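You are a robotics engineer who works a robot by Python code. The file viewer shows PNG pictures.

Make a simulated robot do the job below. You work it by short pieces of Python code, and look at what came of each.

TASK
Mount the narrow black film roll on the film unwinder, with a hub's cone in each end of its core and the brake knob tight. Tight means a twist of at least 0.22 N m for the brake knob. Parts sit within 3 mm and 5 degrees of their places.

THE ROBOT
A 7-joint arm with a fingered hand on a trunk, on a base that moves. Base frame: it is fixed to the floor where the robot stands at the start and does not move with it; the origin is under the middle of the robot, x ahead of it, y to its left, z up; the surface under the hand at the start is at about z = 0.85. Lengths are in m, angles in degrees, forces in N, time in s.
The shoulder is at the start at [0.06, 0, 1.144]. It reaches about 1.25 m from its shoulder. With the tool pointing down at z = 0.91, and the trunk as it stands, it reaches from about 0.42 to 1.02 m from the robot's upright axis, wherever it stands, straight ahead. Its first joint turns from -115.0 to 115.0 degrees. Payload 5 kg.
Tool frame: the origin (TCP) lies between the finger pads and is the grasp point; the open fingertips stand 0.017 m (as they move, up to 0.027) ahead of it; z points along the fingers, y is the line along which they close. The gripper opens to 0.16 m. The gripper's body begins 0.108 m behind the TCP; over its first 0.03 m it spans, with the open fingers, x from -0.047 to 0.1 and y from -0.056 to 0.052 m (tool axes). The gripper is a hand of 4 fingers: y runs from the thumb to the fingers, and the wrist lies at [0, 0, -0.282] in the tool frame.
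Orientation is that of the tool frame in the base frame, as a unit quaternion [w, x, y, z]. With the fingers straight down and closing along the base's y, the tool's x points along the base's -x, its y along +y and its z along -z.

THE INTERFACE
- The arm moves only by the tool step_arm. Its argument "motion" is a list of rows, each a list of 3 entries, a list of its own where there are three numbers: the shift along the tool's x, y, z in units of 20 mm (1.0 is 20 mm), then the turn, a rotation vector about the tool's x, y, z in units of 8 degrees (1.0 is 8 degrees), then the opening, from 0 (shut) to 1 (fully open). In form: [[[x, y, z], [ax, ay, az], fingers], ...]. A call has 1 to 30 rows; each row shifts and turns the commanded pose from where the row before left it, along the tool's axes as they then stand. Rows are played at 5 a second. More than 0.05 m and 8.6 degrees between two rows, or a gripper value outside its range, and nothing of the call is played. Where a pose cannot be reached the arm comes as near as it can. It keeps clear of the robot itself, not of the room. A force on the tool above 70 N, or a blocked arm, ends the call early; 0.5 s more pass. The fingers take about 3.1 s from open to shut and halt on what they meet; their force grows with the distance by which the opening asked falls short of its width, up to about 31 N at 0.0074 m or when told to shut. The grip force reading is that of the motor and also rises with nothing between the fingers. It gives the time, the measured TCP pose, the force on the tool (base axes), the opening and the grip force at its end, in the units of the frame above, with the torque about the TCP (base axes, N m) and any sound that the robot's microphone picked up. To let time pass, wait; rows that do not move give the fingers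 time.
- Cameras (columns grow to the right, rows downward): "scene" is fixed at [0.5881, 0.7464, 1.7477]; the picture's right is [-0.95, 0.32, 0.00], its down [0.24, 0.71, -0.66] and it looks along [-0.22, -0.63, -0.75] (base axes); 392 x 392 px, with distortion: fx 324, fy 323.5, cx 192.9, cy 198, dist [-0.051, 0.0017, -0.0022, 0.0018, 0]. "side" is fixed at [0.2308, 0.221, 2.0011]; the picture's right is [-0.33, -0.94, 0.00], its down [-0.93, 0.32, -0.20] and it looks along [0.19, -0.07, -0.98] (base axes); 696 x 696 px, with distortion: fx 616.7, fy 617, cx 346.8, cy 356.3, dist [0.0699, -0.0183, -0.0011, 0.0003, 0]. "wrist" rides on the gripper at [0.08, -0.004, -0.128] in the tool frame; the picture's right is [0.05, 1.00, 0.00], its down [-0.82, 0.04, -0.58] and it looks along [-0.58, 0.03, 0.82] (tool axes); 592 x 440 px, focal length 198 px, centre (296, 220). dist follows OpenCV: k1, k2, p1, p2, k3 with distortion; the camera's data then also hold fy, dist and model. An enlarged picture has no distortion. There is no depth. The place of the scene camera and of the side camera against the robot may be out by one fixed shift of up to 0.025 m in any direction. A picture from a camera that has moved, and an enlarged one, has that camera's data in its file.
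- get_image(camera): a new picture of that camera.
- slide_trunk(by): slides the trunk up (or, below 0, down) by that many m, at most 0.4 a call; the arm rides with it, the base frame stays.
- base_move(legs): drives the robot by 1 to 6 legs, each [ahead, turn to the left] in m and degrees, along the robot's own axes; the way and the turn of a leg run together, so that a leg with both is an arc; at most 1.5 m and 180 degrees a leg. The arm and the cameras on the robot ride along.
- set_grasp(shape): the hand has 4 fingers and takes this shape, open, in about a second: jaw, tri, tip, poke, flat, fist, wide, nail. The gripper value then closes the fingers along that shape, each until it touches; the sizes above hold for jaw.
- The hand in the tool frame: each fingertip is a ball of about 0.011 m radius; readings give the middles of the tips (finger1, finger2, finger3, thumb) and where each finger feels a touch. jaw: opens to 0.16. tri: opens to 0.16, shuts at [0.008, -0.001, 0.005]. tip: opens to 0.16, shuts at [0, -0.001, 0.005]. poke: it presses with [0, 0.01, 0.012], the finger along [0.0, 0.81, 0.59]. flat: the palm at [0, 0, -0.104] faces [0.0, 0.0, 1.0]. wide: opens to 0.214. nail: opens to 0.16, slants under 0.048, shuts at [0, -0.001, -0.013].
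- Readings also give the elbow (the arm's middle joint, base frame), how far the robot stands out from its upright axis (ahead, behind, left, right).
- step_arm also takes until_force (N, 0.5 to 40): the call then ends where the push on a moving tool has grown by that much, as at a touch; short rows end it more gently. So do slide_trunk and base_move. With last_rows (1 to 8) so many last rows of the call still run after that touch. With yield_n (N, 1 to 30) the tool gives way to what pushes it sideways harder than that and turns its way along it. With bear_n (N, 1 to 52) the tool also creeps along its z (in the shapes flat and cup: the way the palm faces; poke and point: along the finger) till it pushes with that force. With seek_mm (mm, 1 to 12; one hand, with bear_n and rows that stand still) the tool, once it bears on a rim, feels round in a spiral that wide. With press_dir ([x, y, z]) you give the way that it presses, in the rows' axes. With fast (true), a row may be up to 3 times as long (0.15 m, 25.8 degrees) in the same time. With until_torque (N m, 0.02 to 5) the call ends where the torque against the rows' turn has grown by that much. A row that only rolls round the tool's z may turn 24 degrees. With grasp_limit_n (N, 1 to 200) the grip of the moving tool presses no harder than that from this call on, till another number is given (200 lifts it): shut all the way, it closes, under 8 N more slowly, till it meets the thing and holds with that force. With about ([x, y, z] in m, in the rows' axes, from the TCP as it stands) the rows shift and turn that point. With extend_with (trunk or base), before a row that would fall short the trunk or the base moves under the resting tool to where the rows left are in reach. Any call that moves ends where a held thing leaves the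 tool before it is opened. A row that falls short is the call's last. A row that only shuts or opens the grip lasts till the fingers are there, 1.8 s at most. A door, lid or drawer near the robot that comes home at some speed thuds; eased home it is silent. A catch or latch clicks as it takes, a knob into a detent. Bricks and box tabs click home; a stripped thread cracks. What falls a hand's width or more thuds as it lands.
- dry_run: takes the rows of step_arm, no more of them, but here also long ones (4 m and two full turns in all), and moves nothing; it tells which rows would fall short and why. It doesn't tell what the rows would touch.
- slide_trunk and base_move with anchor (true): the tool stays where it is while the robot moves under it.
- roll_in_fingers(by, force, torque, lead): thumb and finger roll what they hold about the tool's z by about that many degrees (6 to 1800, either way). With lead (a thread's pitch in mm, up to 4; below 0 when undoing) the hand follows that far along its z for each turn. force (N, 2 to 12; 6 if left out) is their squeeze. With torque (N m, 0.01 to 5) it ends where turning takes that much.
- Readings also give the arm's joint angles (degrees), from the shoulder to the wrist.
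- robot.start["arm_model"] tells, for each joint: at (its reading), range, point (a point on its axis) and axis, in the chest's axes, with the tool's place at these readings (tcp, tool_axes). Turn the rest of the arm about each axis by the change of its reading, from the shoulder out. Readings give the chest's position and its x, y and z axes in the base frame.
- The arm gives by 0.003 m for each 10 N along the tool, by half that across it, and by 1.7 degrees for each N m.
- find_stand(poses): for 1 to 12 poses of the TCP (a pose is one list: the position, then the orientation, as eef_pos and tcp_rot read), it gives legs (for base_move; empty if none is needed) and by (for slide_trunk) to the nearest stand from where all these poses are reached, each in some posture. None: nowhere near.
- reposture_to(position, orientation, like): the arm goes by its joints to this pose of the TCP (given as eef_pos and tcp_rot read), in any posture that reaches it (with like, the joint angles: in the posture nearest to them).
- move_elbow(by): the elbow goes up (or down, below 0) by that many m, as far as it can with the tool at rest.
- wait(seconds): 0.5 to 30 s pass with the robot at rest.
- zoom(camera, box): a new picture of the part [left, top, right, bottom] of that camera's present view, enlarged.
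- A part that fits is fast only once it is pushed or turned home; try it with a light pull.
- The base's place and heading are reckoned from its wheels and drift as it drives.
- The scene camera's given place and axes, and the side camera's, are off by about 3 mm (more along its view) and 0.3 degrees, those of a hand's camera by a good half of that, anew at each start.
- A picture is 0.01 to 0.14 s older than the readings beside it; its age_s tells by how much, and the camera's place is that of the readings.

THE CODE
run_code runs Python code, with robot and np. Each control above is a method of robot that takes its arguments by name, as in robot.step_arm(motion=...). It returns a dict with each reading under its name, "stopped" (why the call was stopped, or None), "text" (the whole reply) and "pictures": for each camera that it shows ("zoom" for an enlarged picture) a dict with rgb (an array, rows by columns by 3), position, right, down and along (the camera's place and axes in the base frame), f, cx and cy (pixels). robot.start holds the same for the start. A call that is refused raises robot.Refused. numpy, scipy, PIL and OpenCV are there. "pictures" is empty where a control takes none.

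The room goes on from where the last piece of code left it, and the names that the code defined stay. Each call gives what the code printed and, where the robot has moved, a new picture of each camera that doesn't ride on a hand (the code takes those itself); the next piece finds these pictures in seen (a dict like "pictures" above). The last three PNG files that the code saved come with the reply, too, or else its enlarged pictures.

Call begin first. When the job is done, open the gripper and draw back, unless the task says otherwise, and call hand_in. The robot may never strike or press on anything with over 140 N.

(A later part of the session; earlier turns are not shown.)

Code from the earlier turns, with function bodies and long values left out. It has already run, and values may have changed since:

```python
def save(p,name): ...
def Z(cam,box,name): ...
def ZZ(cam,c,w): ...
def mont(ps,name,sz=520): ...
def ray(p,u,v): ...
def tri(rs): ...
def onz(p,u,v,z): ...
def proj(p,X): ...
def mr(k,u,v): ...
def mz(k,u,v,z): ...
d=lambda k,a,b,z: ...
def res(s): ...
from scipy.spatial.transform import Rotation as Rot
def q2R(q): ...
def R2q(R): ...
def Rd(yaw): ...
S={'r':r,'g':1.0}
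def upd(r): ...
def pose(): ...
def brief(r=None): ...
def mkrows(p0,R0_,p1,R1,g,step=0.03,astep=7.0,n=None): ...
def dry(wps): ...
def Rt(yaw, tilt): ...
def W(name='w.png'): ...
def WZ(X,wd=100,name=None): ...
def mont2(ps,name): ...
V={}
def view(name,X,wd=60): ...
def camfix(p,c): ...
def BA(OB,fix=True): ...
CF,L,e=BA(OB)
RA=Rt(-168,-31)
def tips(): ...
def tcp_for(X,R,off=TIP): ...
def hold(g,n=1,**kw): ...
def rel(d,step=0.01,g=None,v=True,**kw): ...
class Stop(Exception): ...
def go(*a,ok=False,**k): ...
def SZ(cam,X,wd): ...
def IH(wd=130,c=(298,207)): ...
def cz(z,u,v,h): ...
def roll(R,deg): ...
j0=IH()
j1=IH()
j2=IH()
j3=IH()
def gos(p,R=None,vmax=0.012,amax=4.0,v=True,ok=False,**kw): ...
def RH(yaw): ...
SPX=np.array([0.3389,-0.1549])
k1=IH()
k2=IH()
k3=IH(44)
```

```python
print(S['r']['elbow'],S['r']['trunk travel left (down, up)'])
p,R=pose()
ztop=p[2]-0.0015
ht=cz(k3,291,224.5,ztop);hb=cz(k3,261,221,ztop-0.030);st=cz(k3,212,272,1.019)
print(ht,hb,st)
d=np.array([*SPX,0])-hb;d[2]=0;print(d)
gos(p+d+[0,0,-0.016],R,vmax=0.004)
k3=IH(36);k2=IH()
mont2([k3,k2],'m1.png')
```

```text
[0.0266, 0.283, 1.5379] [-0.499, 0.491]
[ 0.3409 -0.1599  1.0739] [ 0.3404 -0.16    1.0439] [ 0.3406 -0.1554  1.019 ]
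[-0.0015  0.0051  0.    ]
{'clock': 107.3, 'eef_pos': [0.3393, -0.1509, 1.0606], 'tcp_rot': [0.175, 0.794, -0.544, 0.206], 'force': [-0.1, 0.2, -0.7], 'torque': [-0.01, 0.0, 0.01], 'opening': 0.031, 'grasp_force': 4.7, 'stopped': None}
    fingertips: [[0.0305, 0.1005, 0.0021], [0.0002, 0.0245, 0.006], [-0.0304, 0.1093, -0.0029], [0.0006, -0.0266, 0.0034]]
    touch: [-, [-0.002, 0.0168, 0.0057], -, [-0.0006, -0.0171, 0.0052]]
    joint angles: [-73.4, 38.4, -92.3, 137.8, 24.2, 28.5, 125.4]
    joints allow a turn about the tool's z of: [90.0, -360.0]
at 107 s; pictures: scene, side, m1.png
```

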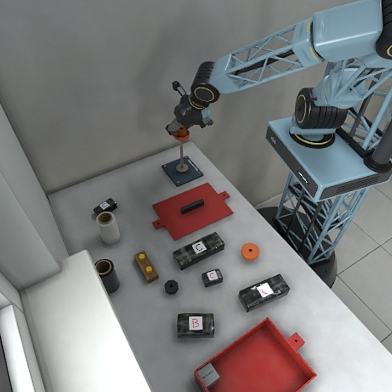

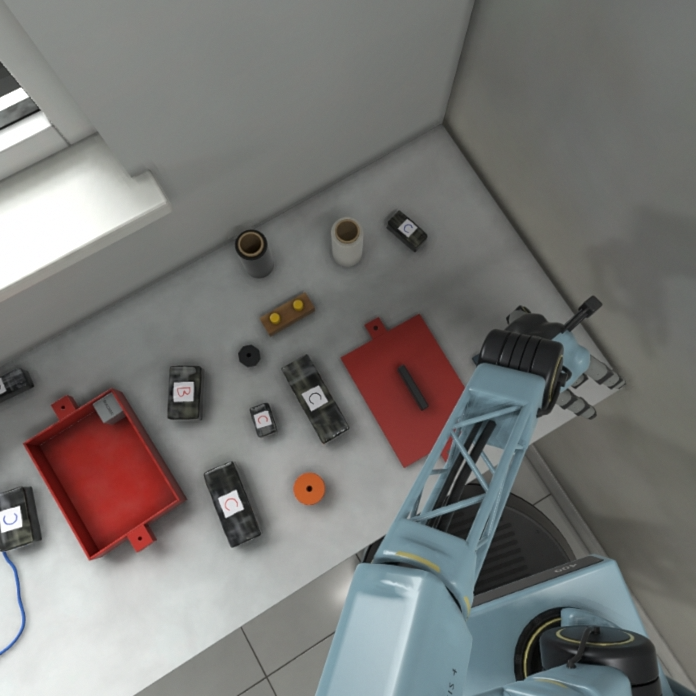

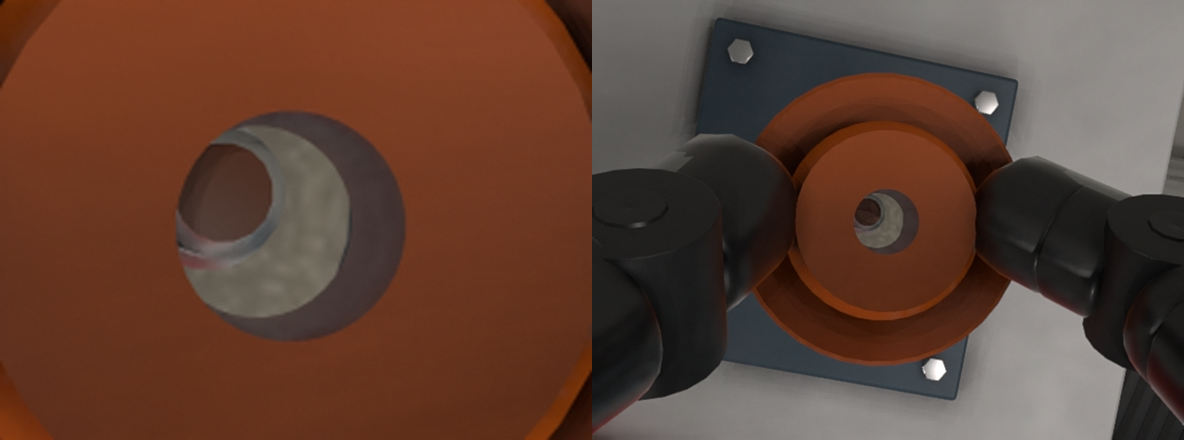

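```python
p,R=pose()
ztop=p[2]-0.0015
ht=cz(k3,290.5,225.5,ztop);hb=cz(k3,254,222,ztop-0.030);st=cz(k3,224,192,1.019)
print(ht,hb,st)
d=st-hb;d[2]=0;print(d)
gos(p+d+[0,0,-0.005],R,vmax=0.003)
k3=IH(36);k2=SZ('scene',[*SPX,1.03],40)
mont2([k3,k2],'m1.png')
```

```text
[ 0.3386 -0.1549  1.0591] [ 0.3381 -0.1549  1.0291] [ 0.3397 -0.1561  1.019 ]
[ 0.0016 -0.0012  0.    ]
{'clock': 108.4, 'eef_pos': [0.3402, -0.1515, 1.0538], 'tcp_rot': [0.175, 0.795, -0.544, 0.205], 'force': [0.4, -0.8, -0.7], 'torque': [-0.01, -0.01, -0.04], 'opening': 0.031, 'grasp_force': 4.6, 'stopped': None}
    fingertips: [[0.0305, 0.1005, 0.0021], [0.0002, 0.0245, 0.006], [-0.0304, 0.1093, -0.0029], [0.0006, -0.0266, 0.0034]]
    touch: [-, [-0.0018, 0.0176, 0.0058], -, [-0.0009, -0.0177, 0.0054]]
    joint angles: [-72.4, 38.5, -91.1, 137.8, 24.6, 27.9, 125.4]
    joints allow a turn about the tool's z of: [90.0, -360.0]
at 108 s; pictures: scene, side, m1.png
```

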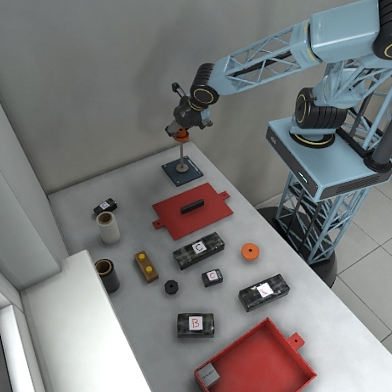

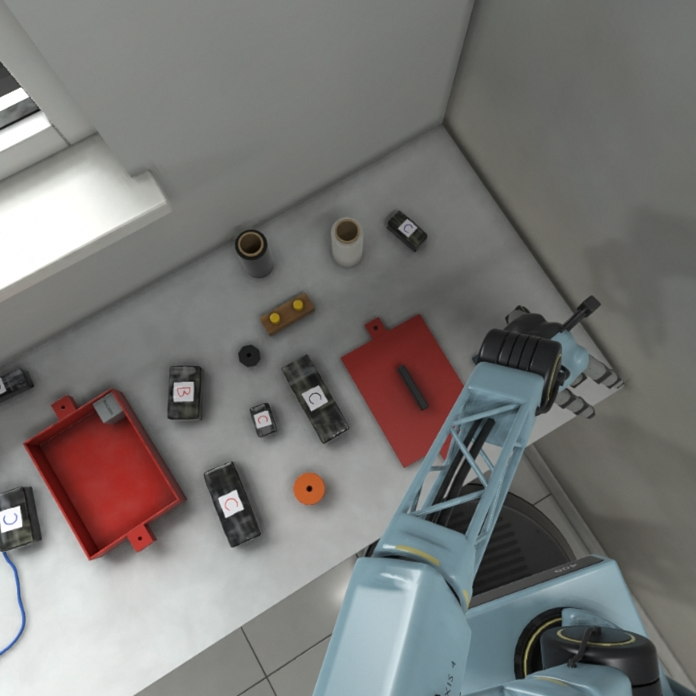

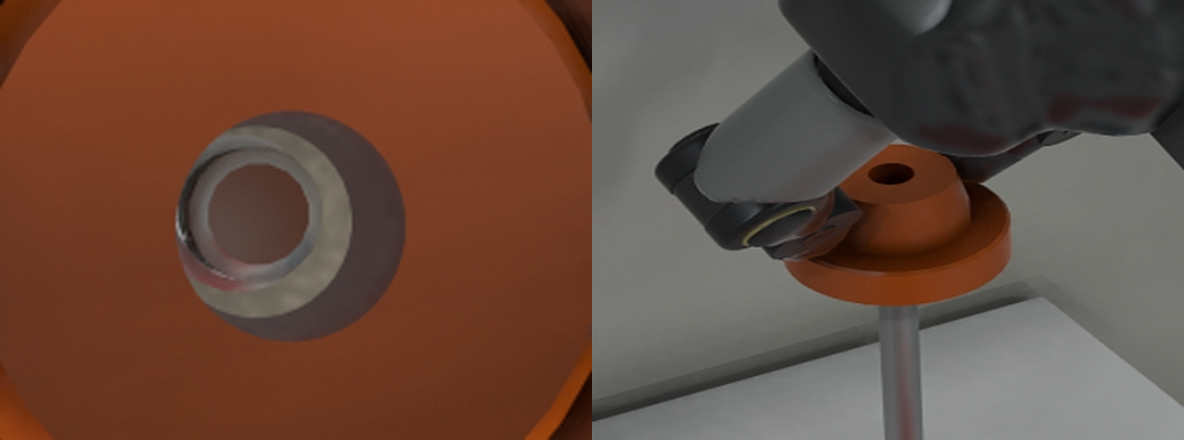

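```python
rel([0,0,-0.035],step=0.002,until_force=2.5)
k3=IH(50);k2=SZ('scene',[*SPX,1.0],40)
mont2([k3,k2],'m1.png')
```

```text
{'clock': 112.3, 'eef_pos': [0.3407, -0.1524, 1.0186], 'tcp_rot': [0.175, 0.794, -0.545, 0.206], 'force': [-0.3, 0.1, 0.3], 'torque': [0.01, 0.01, -0.01], 'opening': 0.031, 'grasp_force': 5.0, 'stopped': None}
    fingertips: [[0.0305, 0.1005, 0.0021], [0.0002, 0.0245, 0.006], [-0.0304, 0.1093, -0.0029], [0.0006, -0.0266, 0.0034]]
    touch: [-, [-0.0032, 0.0174, 0.0059], -, [-0.0011, -0.0171, 0.0062]]
    joint angles: [-67.7, 38.3, -84.0, 139.3, 26.1, 22.9, 126.3]
    joints allow a turn about the tool's z of: [90.0, -360.0]
at 112 s; pictures: scene, side, m1.png
```

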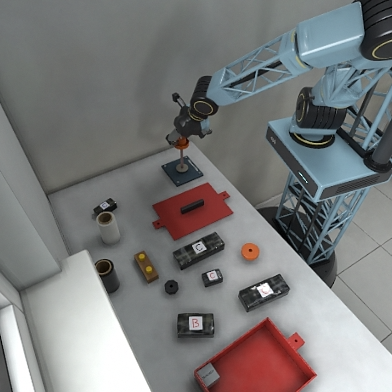

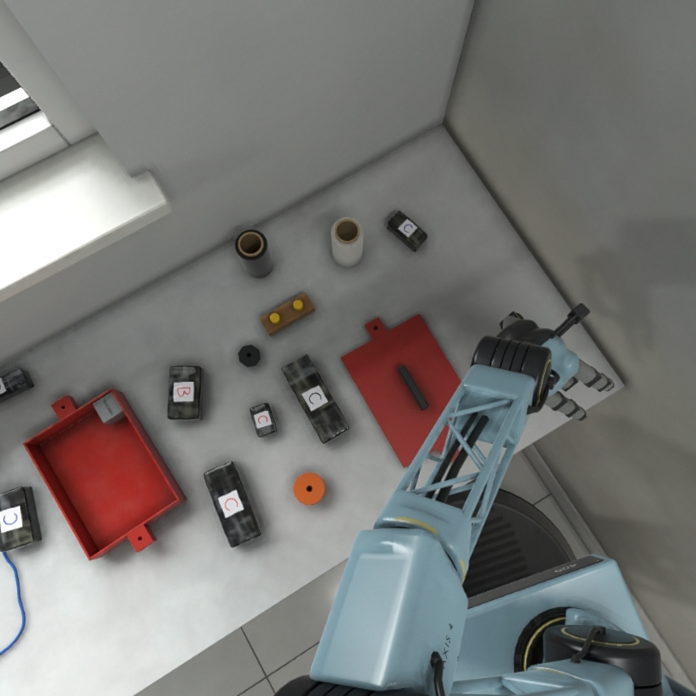

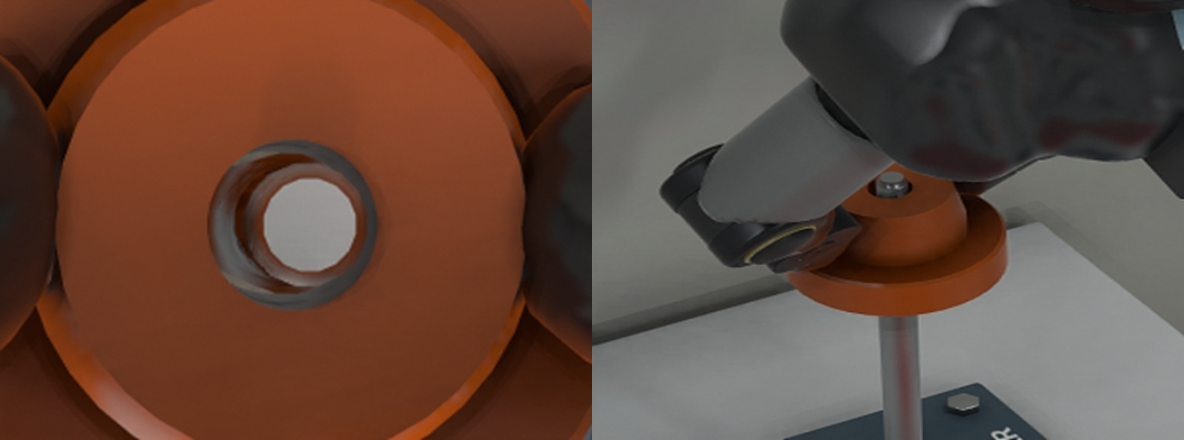

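```python
r=upd(robot.slide_trunk(by=-0.095,until_force=3));brief()
k3=IH(200);k2=SZ('scene',[*SPX,0.98],80)
mont2([k3,k2],'m1.png')
```

```text
{'clock': 119.0, 'eef_pos': [0.3409, -0.1528, 0.9241], 'tcp_rot': [0.174, 0.795, -0.544, 0.206], 'force': [0.4, -0.2, -1.5], 'torque': [-0.02, -0.02, -0.03], 'opening': 0.0308, 'grasp_force': 5.2, 'stopped': None}
    fingertips: [[0.0305, 0.1005, 0.0021], [0.0002, 0.0245, 0.006], [-0.0304, 0.1093, -0.0029], [0.0006, -0.0266, 0.0034]]
    touch: [-, [-0.0021, 0.0175, 0.0056], -, [-0.0003, -0.0157, 0.0076]]
    joint angles: [-67.5, 38.1, -83.6, 139.3, 25.9, 22.6, 126.6]
at 119 s; pictures: scene, side, m1.png
```

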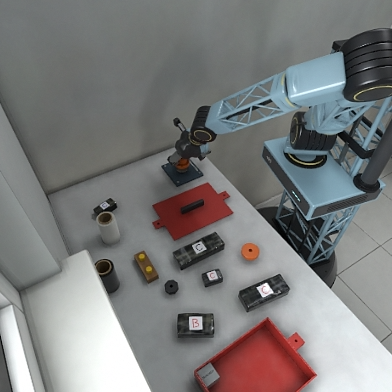

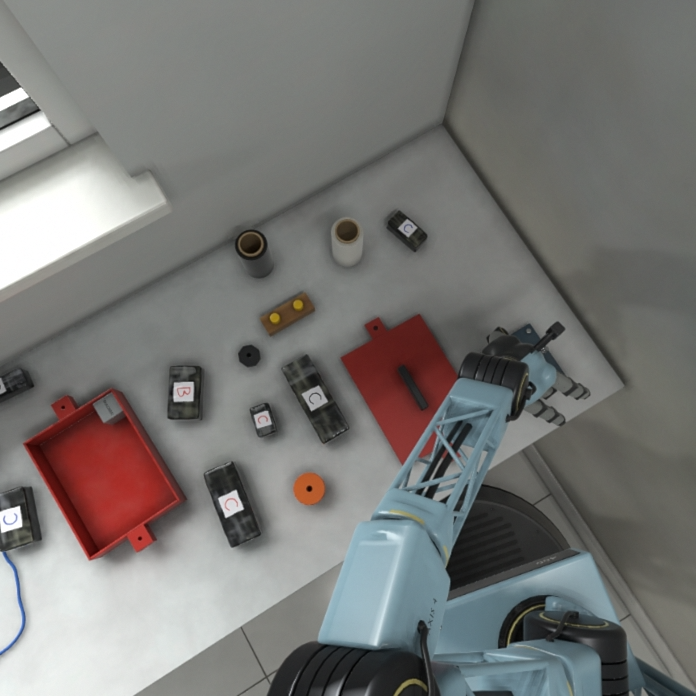

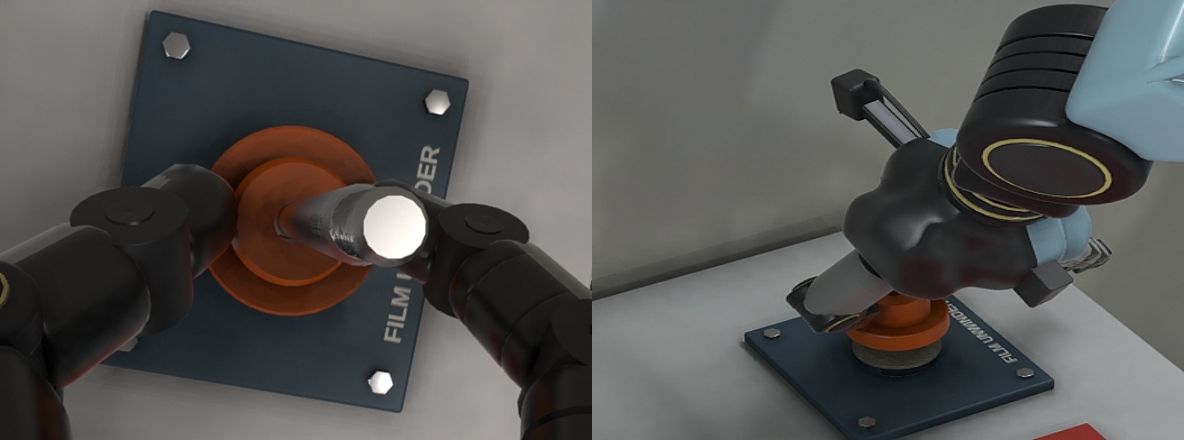

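```python
r=rel([0,0,-0.028],step=0.0015,until_force=2)
r=upd(robot.wait(seconds=0.6));brief()
k3=IH(200);k2=SZ('scene',[*SPX,0.89],40)
mont2([k3,k2],'m1.png')
```

```text
{'clock': 122.3, 'eef_pos': [0.3398, -0.1514, 0.9048], 'tcp_rot': [0.175, 0.794, -0.544, 0.207], 'force': [0.1, -1.4, -0.2], 'torque': [0.02, -0.07, 0.04], 'opening': 0.0308, 'grasp_force': 5.0, 'stopped': "stopped in row 14: the force on the tool changed by as much as was asked; the commanded pose now lies on the row's line, as far along as the tool got"}
    fingertips: [[0.0305, 0.1005, 0.0021], [0.0002, 0.0245, 0.006], [-0.0304, 0.1093, -0.0029], [0.0006, -0.0266, 0.0034]]
    touch: [-, [-0.0019, 0.0169, 0.0068], -, [-0.0011, -0.0164, 0.0075]]
    joint angles: [-64.9, 38.5, -79.8, 140.0, 27.5, 20.1, 126.4]
    joints allow a turn about the tool's z of: [90.0, -50.0]
    stopped in row 14: the force on the tool changed by as much as was asked; the commanded pose now lies on the row's line, as far along as the tool got
{'clock': 122.9, 'eef_pos': [0.3398, -0.1514, 0.9048], 'tcp_rot': [0.175, 0.794, -0.544, 0.207], 'force': [0.0, -0.8, 0.9], 'torque': [-0.02, -0.05, 0.02], 'opening': 0.0308, 'grasp_force': 4.6, 'stopped': None}
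    mean force: [0.35, -0.79, 1.01]
    fingertips: [[0.0305, 0.1005, 0.0021], [0.0002, 0.0245, 0.006], [-0.0304, 0.1093, -0.0029], [0.0006, -0.0266, 0.0034]]
    touch: [-, [-0.0016, 0.0169, 0.0062], -, [-0.0012, -0.0164, 0.0074]]
    joint angles: [-64.9, 38.5, -79.8, 140.0, 27.5, 20.1, 126.4]
at 123 s; pictures: scene, side, m1.png
```

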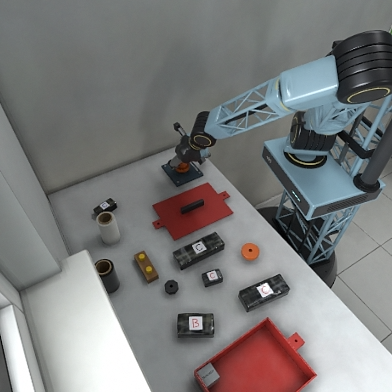

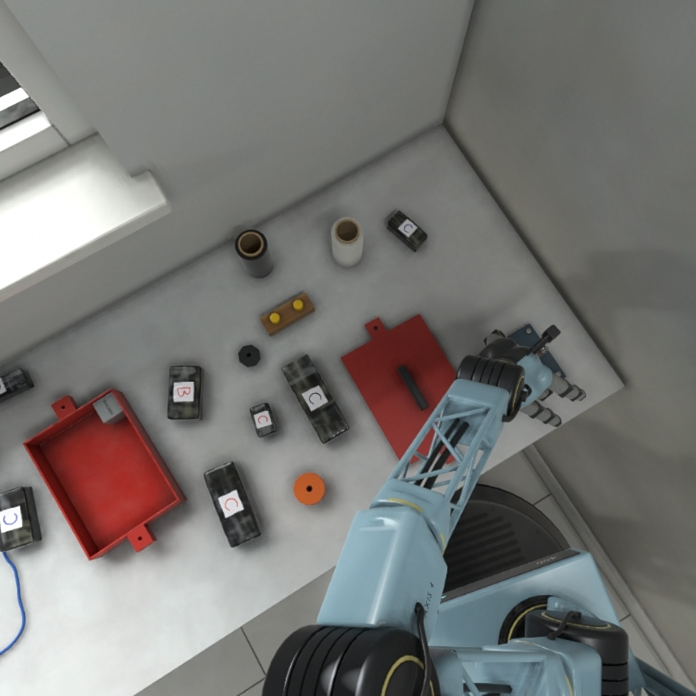

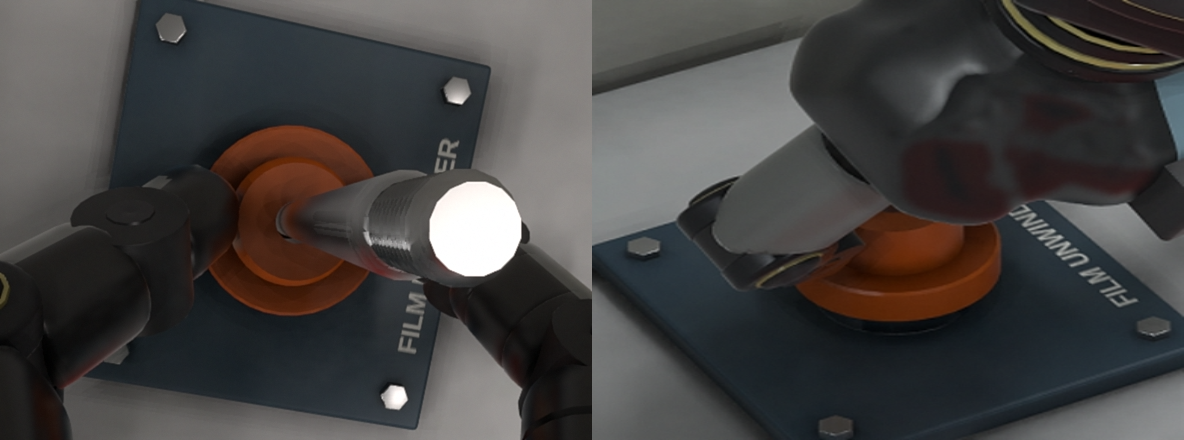

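```python
hold(0.42,2)
rel([0,0,0.02],step=0.007,v=False)
rel([0,0,0.15],step=0.02)
k3=IH(200);k2=SZ('scene',[*SPX,0.90],50)
mont2([k3,k2],'m1.png')
```

```text
{'clock': 125.0, 'eef_pos': [0.3399, -0.1513, 0.9046], 'tcp_rot': [0.175, 0.794, -0.544, 0.206], 'force': [0.3, -0.3, 0.6], 'torque': [0.0, 0.02, 0.0], 'opening': 0.0667, 'grasp_force': 0.0, 'stopped': None}
    mean force: [-0.02, 0.07, 0.47]
    fingertips: [[0.0296, 0.1242, -0.0152], [-0.0001, 0.0442, 0.0057], [-0.03, 0.1211, -0.0118], [0.0007, -0.0463, 0.0039]]
    joint angles: [-64.8, 38.5, -79.7, 139.9, 27.5, 20.1, 126.4]
    joints allow a turn about the tool's z of: [90.0, -50.0]
{'clock': 128.2, 'eef_pos': [0.3394, -0.1518, 1.0761], 'tcp_rot': [0.174, 0.794, -0.545, 0.205], 'force': [0.2, 0.1, -0.6], 'torque': [0.01, 0.02, 0.02], 'opening': 0.0667, 'grasp_force': 0.1, 'stopped': None}
    fingertips: [[0.0301, 0.1252, -0.0139], [-0.0001, 0.0442, 0.0057], [-0.0297, 0.1234, -0.0126], [0.0007, -0.0463, 0.0039]]
    joint angles: [-83.2, 38.0, -108.8, 130.8, 17.4, 42.5, 124.8]
    joints allow a turn about the tool's z of: [90.0, -60.0]
at 128 s; pictures: scene, side, m1.png
```

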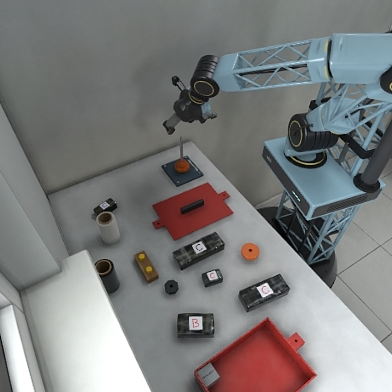

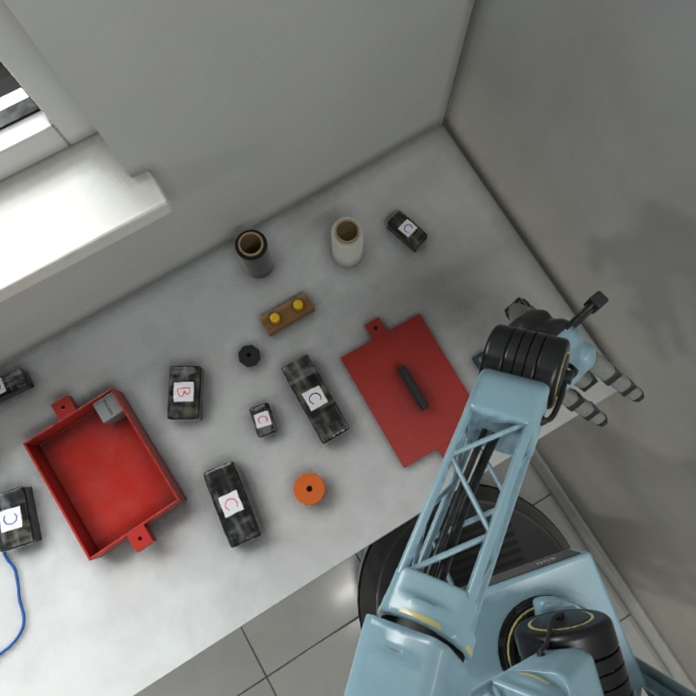

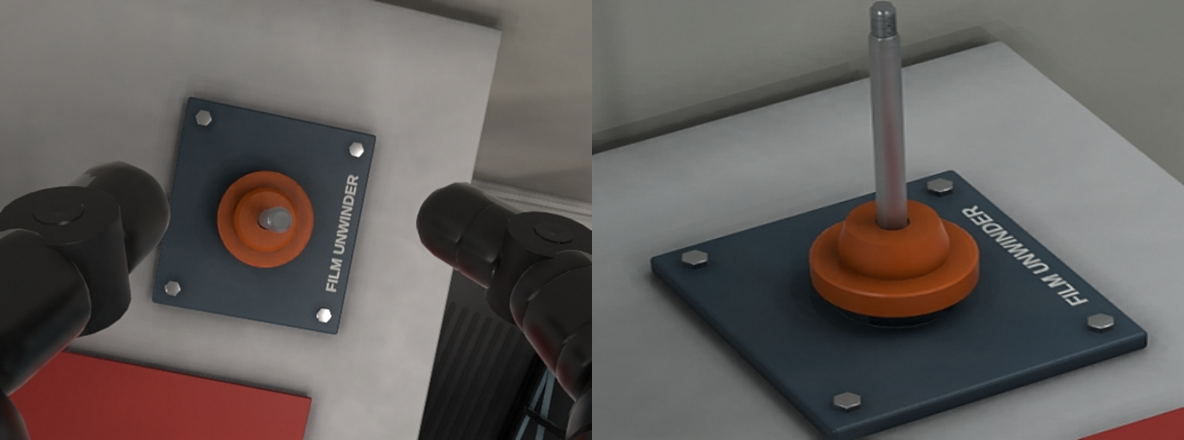

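```python
upd(robot.slide_trunk(by=0.095))
go([0.45,0.05,1.13],Rt(-215,-31),astep=6,v=False)
upd(robot.set_grasp(shape='jaw'));S['g']=0.62
go([0.60,0.225,1.05],RA,astep=6,v=False)
go([0.655,0.237,1.0],RA,step=0.02)
print(S['r']['elbow'])
view('r3',L['ro'],130)
mont2([V['r3'],W()],'m1.png')
```

```text
{'clock': 136.3, 'eef_pos': [0.6535, 0.2386, 0.9999], 'tcp_rot': [-0.029, 0.958, 0.105, 0.264], 'force': [1.0, -0.3, 0.2], 'torque': [-0.01, -0.01, -0.01], 'opening': 0.1, 'grasp_force': 0.0, 'stopped': None}
    fingertips: [[0.0291, 0.0604, 0.0069], [0.0, 0.0599, 0.0058], [-0.0297, 0.0598, 0.0062], [-0.0003, -0.0632, 0.0044]]
    joint angles: [-36.5, 33.6, -23.3, 105.2, 35.6, 15.0, 65.5]
    joints allow a turn about the tool's z of: [130.0, -330.0]
[0.1592, 0.1705, 1.5424]
at 136 s; pictures: scene, side, w.png, m1.png
```

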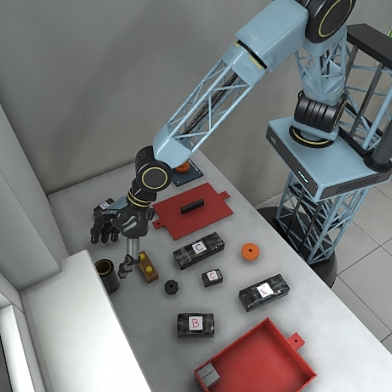

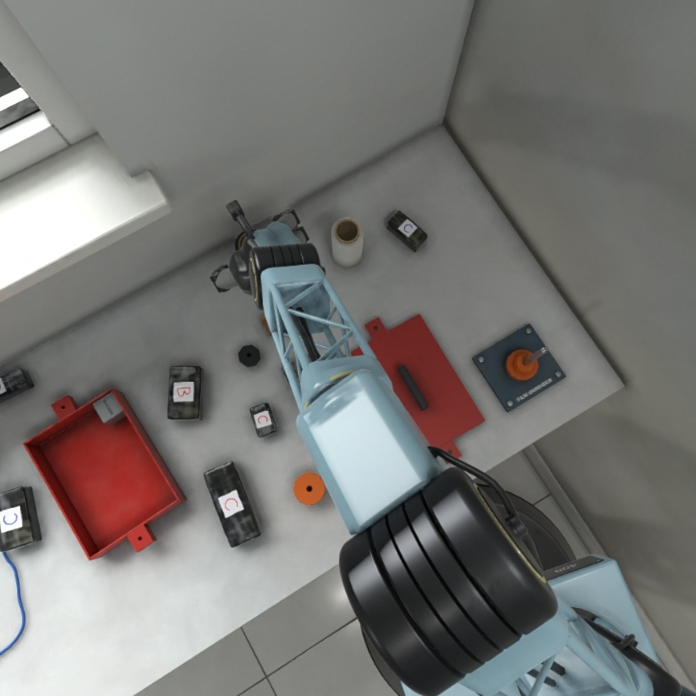

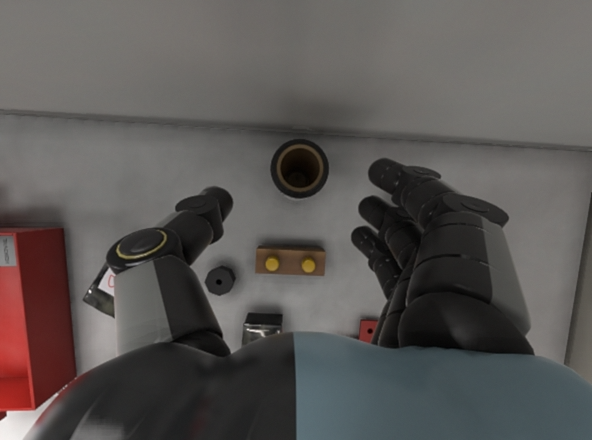

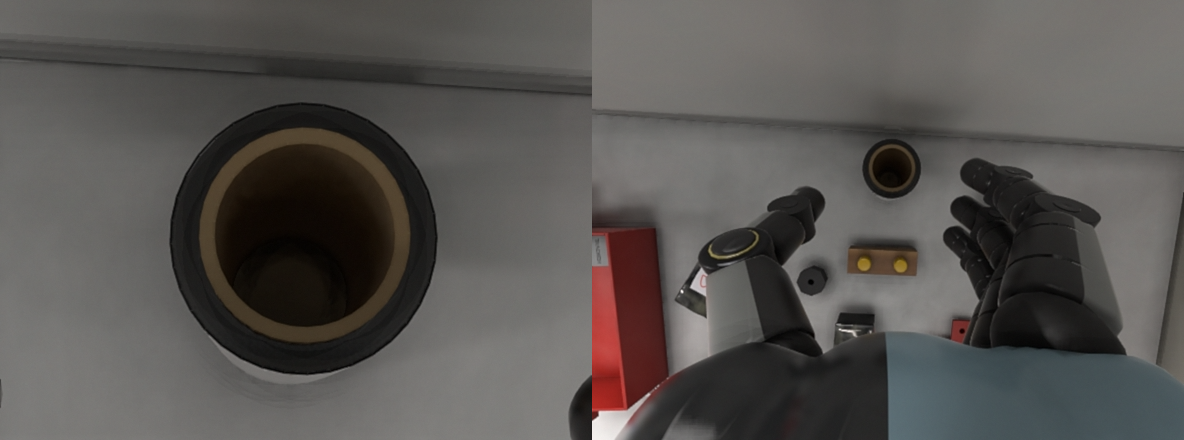

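```python
RO2=cz(V['r3'],304.5,235,0.957);print(RO2,cz(V['r3'],290,298,0.85), 'wall',cz(V['r3'],300,66,0.85))
gos(tcp_for([RO2[0],RO2[1],0.924],RA),RA,vmax=0.012)
k1=IH(200);save(k1,'z1.png')
```

```text
[0.6936 0.2449 0.957 ] [0.6925 0.2447 0.85  ] wall [0.7648 0.2609 0.85  ]
{'clock': 138.5, 'eef_pos': [0.6929, 0.2422, 0.9283], 'tcp_rot': [-0.029, 0.958, 0.1, 0.268], 'force': [-0.1, -0.8, 0.1], 'torque': [-0.03, -0.06, 0.0], 'opening': 0.1, 'grasp_force': 0.0, 'stopped': None}
    fingertips: [[0.0291, 0.0604, 0.0069], [0.0, 0.0599, 0.0058], [-0.0297, 0.0598, 0.0062], [-0.0003, -0.0632, 0.0044]]
    joint angles: [-30.1, 41.5, -16.3, 100.5, 38.6, 10.0, 62.4]
    joints allow a turn about the tool's z of: [140.0, -330.0]
at 139 s; pictures: scene, side, z1.png
```

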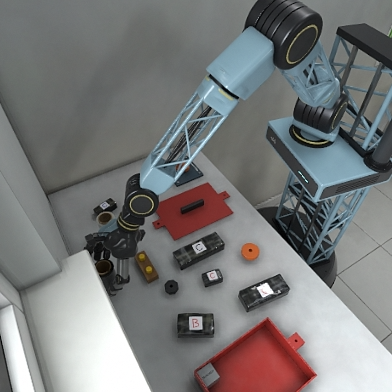

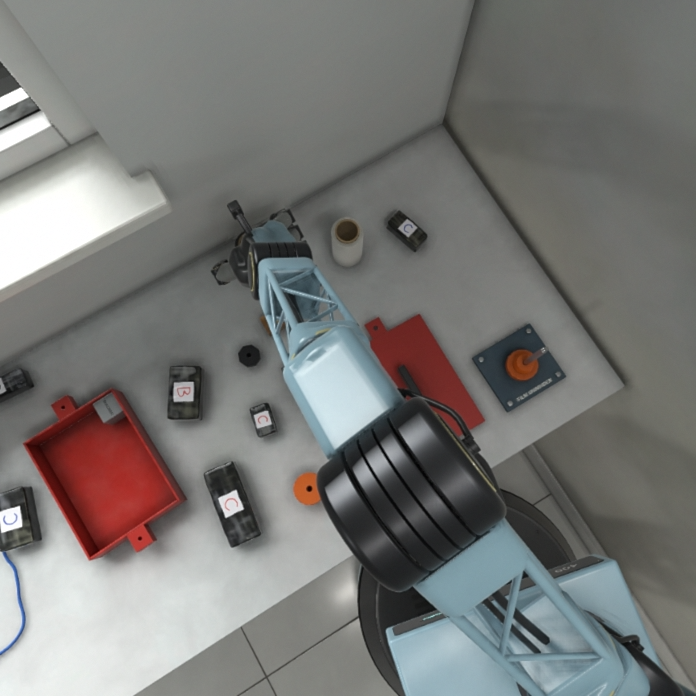

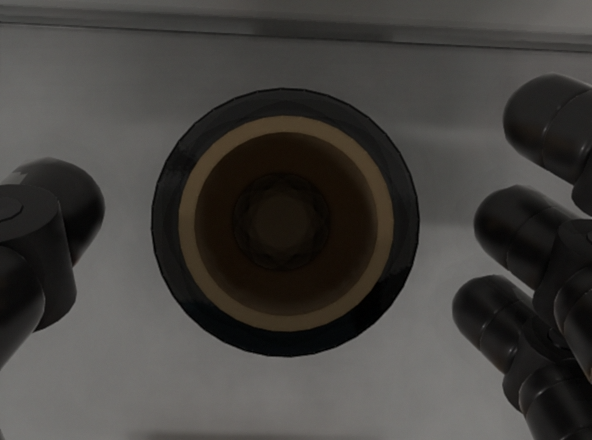

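```python
rel([-0.0025,0.001,0],v=False)
hold(0.42,1,grasp_limit_n=7)
hold(0.0,4,grasp_limit_n=7)
k1=IH(200)
hold(0.0,3,grasp_limit_n=14)
k2=IH(200)
rel([0,0,0.008],step=0.003)
upd(robot.wait(seconds=1));brief()
k3=IH(200)
mont2([k1,k2,k3],'m1.png')
```

```text
{'clock': 140.5, 'eef_pos': [0.6893, 0.2417, 0.9283], 'tcp_rot': [-0.029, 0.958, 0.1, 0.268], 'force': [-0.2, -0.2, 0.0], 'torque': [-0.02, 0.0, 0.02], 'opening': 0.0658, 'grasp_force': 0.1, 'stopped': None}
    mean force: [-0.08, 0.3, 0.09]
    fingertips: [[0.0301, 0.0438, 0.0065], [0.0001, 0.0433, 0.006], [-0.0296, 0.0433, 0.0067], [0.0002, -0.0459, 0.0051]]
    joint angles: [-30.2, 41.3, -16.2, 100.8, 38.6, 9.8, 62.4]
    joints allow a turn about the tool's z of: [140.0, -330.0]
{'clock': 142.4, 'eef_pos': [0.6892, 0.2418, 0.928], 'tcp_rot': [-0.029, 0.958, 0.1, 0.268], 'force': [0.3, 0.6, 0.3], 'torque': [0.0, 0.05, -0.02], 'opening': 0.0462, 'grasp_force': 6.7, 'stopped': None}
    mean force: [-0.3, 0.31, 0.24]
    fingertips: [[0.03, 0.0251, 0.0066], [-0.0003, 0.0373, 0.0056], [-0.0301, 0.0266, 0.0051], [-0.0002, -0.0394, 0.0042]]
    touch: [[0.0241, 0.0193, 0.0028], [0.0012, 0.0282, 0.0076], [-0.0253, 0.02, 0.0089], [-0.0018, -0.0302, 0.0023]]
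    joint angles: [-30.2, 41.3, -16.3, 100.8, 38.6, 9.9, 62.5]
    joints allow a turn about the tool's z of: [140.0, -330.0]
{'clock': 143.2, 'eef_pos': [0.6894, 0.2419, 0.9285], 'tcp_rot': [-0.029, 0.958, 0.1, 0.268], 'force': [-0.2, -1.0, 0.3], 'torque': [-0.06, 0.02, 0.02], 'opening': 0.0446, 'grasp_force': 14.2, 'stopped': None}
    mean force: [-0.19, -0.14, -0.05]
    fingertips: [[0.0306, 0.0241, 0.0062], [-0.0003, 0.0373, 0.0056], [-0.0298, 0.0265, 0.0057], [-0.0001, -0.0397, 0.0041]]
    touch: [[0.0251, 0.0193, 0.0035], [0.0005, 0.0283, 0.0071], [-0.0258, 0.0194, 0.0096], [-0.0011, -0.0288, 0.0034]]
    joint angles: [-30.3, 41.3, -16.3, 100.7, 38.6, 9.9, 62.5]
    joints allow a turn about the tool's z of: [140.0, -330.0]
{'clock': 144.2, 'eef_pos': [0.6896, 0.243, 0.937], 'tcp_rot': [-0.029, 0.958, 0.1, 0.268], 'force': [-0.1, -0.6, -1.5], 'torque': [-0.02, 0.01, 0.0], 'opening': 0.0451, 'grasp_force': 13.9, 'stopped': None}
    fingertips: [[0.0306, 0.0241, 0.0062], [-0.0003, 0.0373, 0.0056], [-0.0298, 0.0265, 0.0057], [-0.0001, -0.0397, 0.0041]]
    touch: [[0.0246, 0.0187, 0.0027], [0.0005, 0.0285, 0.0072], [-0.0262, 0.0184, 0.0095], [-0.0004, -0.0291, 0.0035]]
    joint angles: [-31.0, 40.7, -17.3, 100.8, 38.4, 10.7, 63.0]
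    joints allow a turn about the tool's z of: [140.0, -330.0]
{'clock': 145.2, 'eef_pos': [0.6896, 0.2429, 0.9367], 'tcp_rot': [-0.029, 0.958, 0.1, 0.268], 'force': [-0.2, -0.5, -0.9], 'torque': [0.02, 0.01, 0.02], 'opening': 0.0451, 'grasp_force': 13.7, 'stopped': None}
    mean force: [-0.06, -0.22, -1.61]
    fingertips: [[0.0306, 0.0241, 0.0062], [-0.0003, 0.0373, 0.0056], [-0.0298, 0.0265, 0.0057], [-0.0001, -0.0397, 0.0041]]
    touch: [[0.0249, 0.0181, 0.003], [0.0014, 0.0279, 0.007], [-0.0258, 0.0194, 0.0089], [-0.0008, -0.0287, 0.0038]]
    joint angles: [-31.0, 40.7, -17.3, 100.8, 38.4, 10.7, 62.9]
at 145 s; pictures: scene, side, m1.png
```

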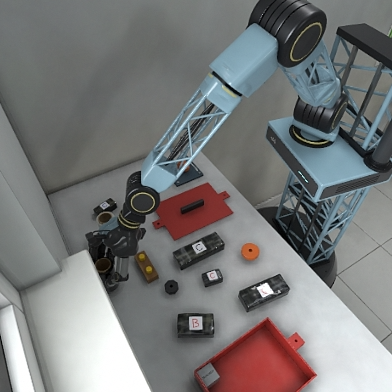

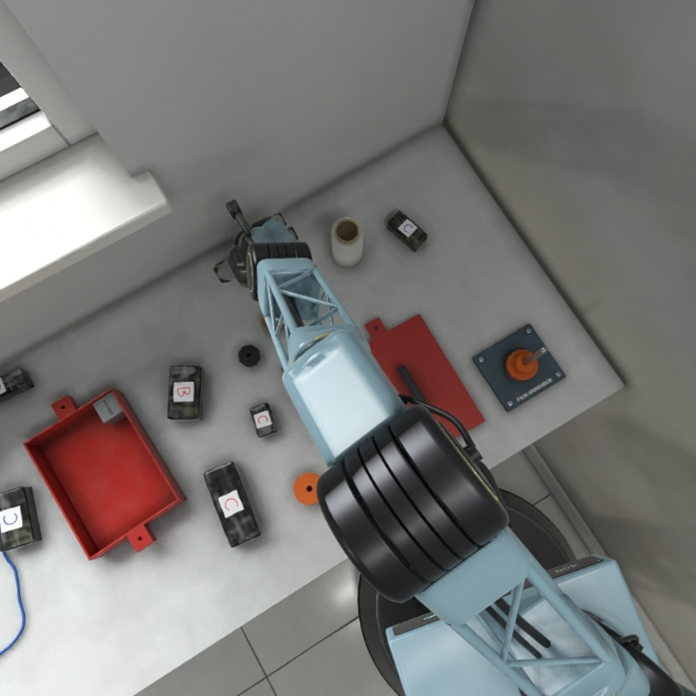

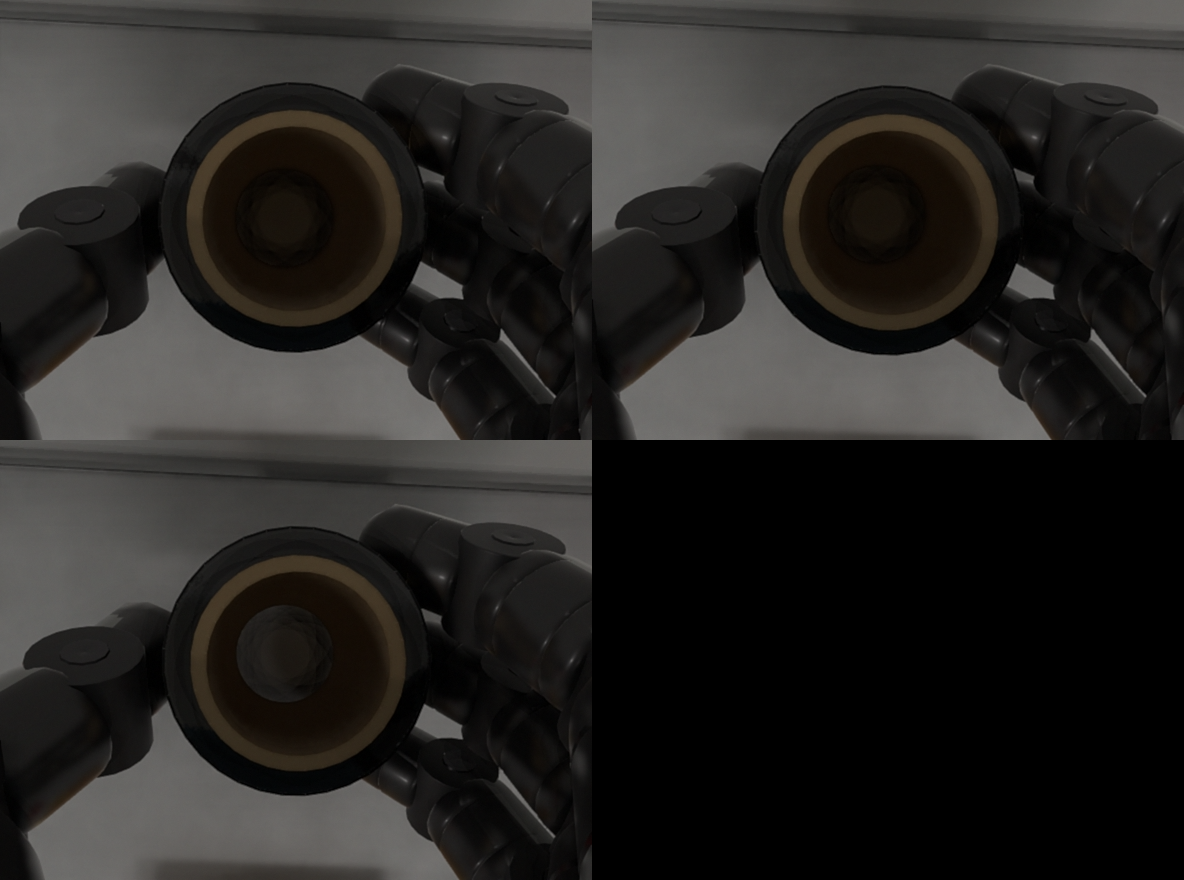

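```python
gos([0.672,0.238,1.0],RA,vmax=0.01,v=False)
gos([0.55,0.19,1.12],Rt(-180,-31),vmax=0.016,v=False)
gos([0.43,0.03,1.13],Rt(-225,-31),vmax=0.016,amax=4)
RS=Rt(-250,-31)
gos(tcp_for([*SPX,1.12],RS),RS,vmax=0.016,amax=4)
k1=IH(130);k2=SZ('scene',[*SPX,1.03],80)
mont2([k1,k2],'m1.png')
```

```text
{'clock': 154.7, 'eef_pos': [0.4289, 0.0303, 1.132], 'tcp_rot': [0.103, 0.889, -0.371, 0.247], 'force': [-0.6, 0.8, -2.5], 'torque': [-0.03, -0.01, 0.02], 'opening': 0.0443, 'grasp_force': 14.0, 'stopped': None}
    fingertips: [[0.0303, 0.0233, 0.0074], [0.0001, 0.036, 0.0062], [-0.0298, 0.0265, 0.0057], [-0.0001, -0.0397, 0.0041]]
    touch: [[0.0254, 0.0178, 0.0028], [0.0006, 0.0281, 0.0065], [-0.0256, 0.0192, 0.0094], [-0.0008, -0.0293, 0.0027]]
    joint angles: [-93.2, 33.5, -94.7, 128.0, 18.8, 33.8, 125.8]
    joints allow a turn about the tool's z of: [90.0, -350.0]
{'clock': 158.4, 'eef_pos': [0.337, -0.1547, 1.1249], 'tcp_rot': [0.154, 0.79, -0.552, 0.219], 'force': [0.4, 0.0, -1.3], 'torque': [-0.01, -0.02, -0.03], 'opening': 0.0443, 'grasp_force': 14.0, 'stopped': None}
    fingertips: [[0.0303, 0.0233, 0.0074], [0.0001, 0.036, 0.0062], [-0.0298, 0.0265, 0.0057], [-0.0001, -0.0397, 0.0041]]
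    touch: [[0.0251, 0.018, 0.0028], [0.0013, 0.0279, 0.0071], [-0.0255, 0.0196, 0.009], [-0.0009, -0.029, 0.0036]]
    joint angles: [-82.1, 34.7, -104.2, 135.5, 17.7, 33.6, 128.2]
    joints allow a turn about the tool's z of: [90.0, -350.0]
at 158 s; pictures: scene, side, m1.png
```

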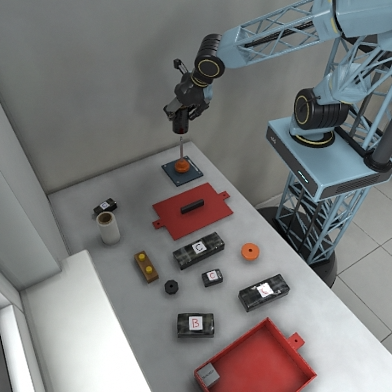

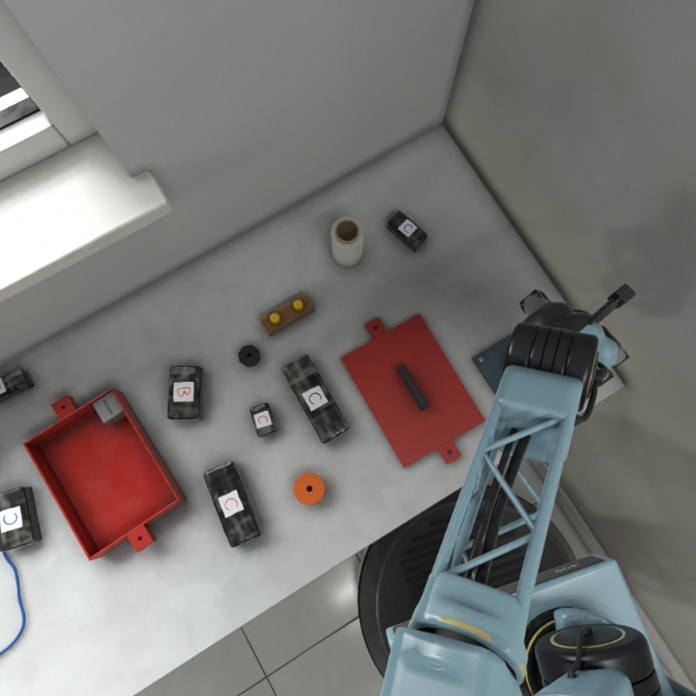

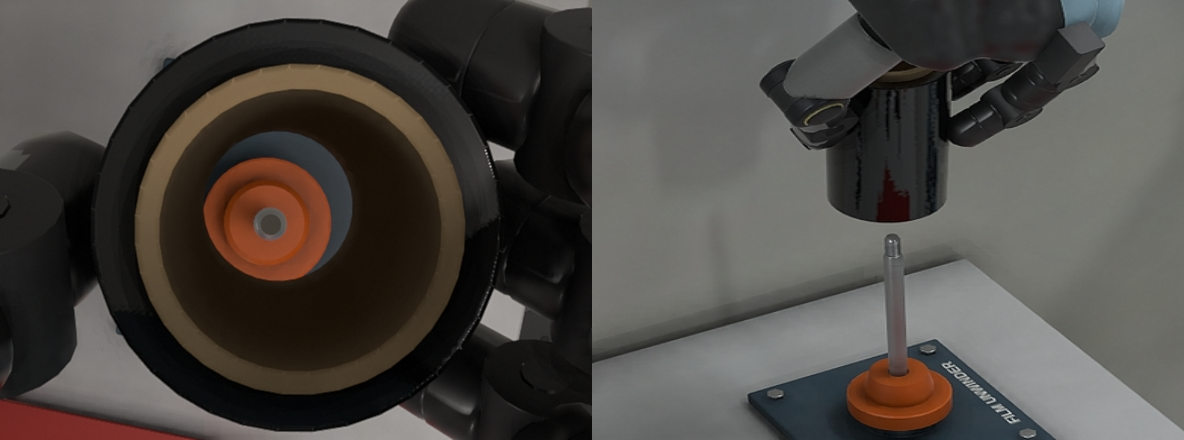

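```python
p,R=pose()
rt=cz(k1,300,229,p[2]+0.029);rb=cz(k1,278.5,205.5,p[2]-0.078);st=cz(k1,270,224,1.021)
print(rt,rb,st)
ax=(rt-rb)/np.linalg.norm(rt-rb);print(np.degrees(np.arccos(ax[2])))
c=np.cross(ax,[0,0,1.]);Rc=Rot.from_rotvec(c).as_matrix()
rb_t=R.T@(rb-p)
RS2=Rc@R
gos(np.array([st[0],st[1],1.035])-RS2@rb_t,RS2,vmax=0.004,amax=1)
k1=IH(130)
upd(robot.slide_trunk(by=-0.12,until_force=4));brief()
k3=IH(130);k2=SZ('scene',[*SPX,0.94],70)
mont2([k1,k3,k2],'m1.png')
```

```text
[ 0.3375 -0.1579  1.1539] [ 0.3403 -0.1611  1.0469] [ 0.3402 -0.1557  1.021 ]
2.256763238356777
{'clock': 160.0, 'eef_pos': [0.3394, -0.1518, 1.1129], 'tcp_rot': [0.15, 0.795, -0.552, 0.201], 'force': [-0.4, -0.8, -2.1], 'torque': [-0.01, -0.04, -0.02], 'opening': 0.0443, 'grasp_force': 14.0, 'stopped': None}
    fingertips: [[0.0303, 0.0233, 0.0074], [0.0001, 0.036, 0.0062], [-0.0298, 0.0265, 0.0057], [-0.0001, -0.0397, 0.0041]]
    touch: [[0.0252, 0.018, 0.0032], [0.001, 0.0272, 0.0071], [-0.0264, 0.0187, 0.0095], [-0.0014, -0.029, 0.0026]]
    joint angles: [-79.8, 33.9, -101.4, 134.9, 18.0, 34.7, 128.0]
    joints allow a turn about the tool's z of: [90.0, -350.0]
{'clock': 168.2, 'eef_pos': [0.3394, -0.1524, 0.9931], 'tcp_rot': [0.151, 0.795, -0.552, 0.201], 'force': [0.0, -0.1, -1.5], 'torque': [0.0, -0.02, 0.01], 'opening': 0.0435, 'grasp_force': 14.2, 'stopped': None}
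    fingertips: [[0.0308, 0.0223, 0.0055], [0.0001, 0.036, 0.0062], [-0.0298, 0.0265, 0.0057], [-0.0001, -0.0397, 0.0041]]
    touch: [[0.0252, 0.0182, 0.0027], [0.0012, 0.0279, 0.0071], [-0.0256, 0.0197, 0.009], [-0.0008, -0.0289, 0.0039]]
    joint angles: [-79.6, 33.5, -100.9, 135.0, 17.5, 34.3, 128.6]
at 168 s; pictures: scene, side, m1.png
```

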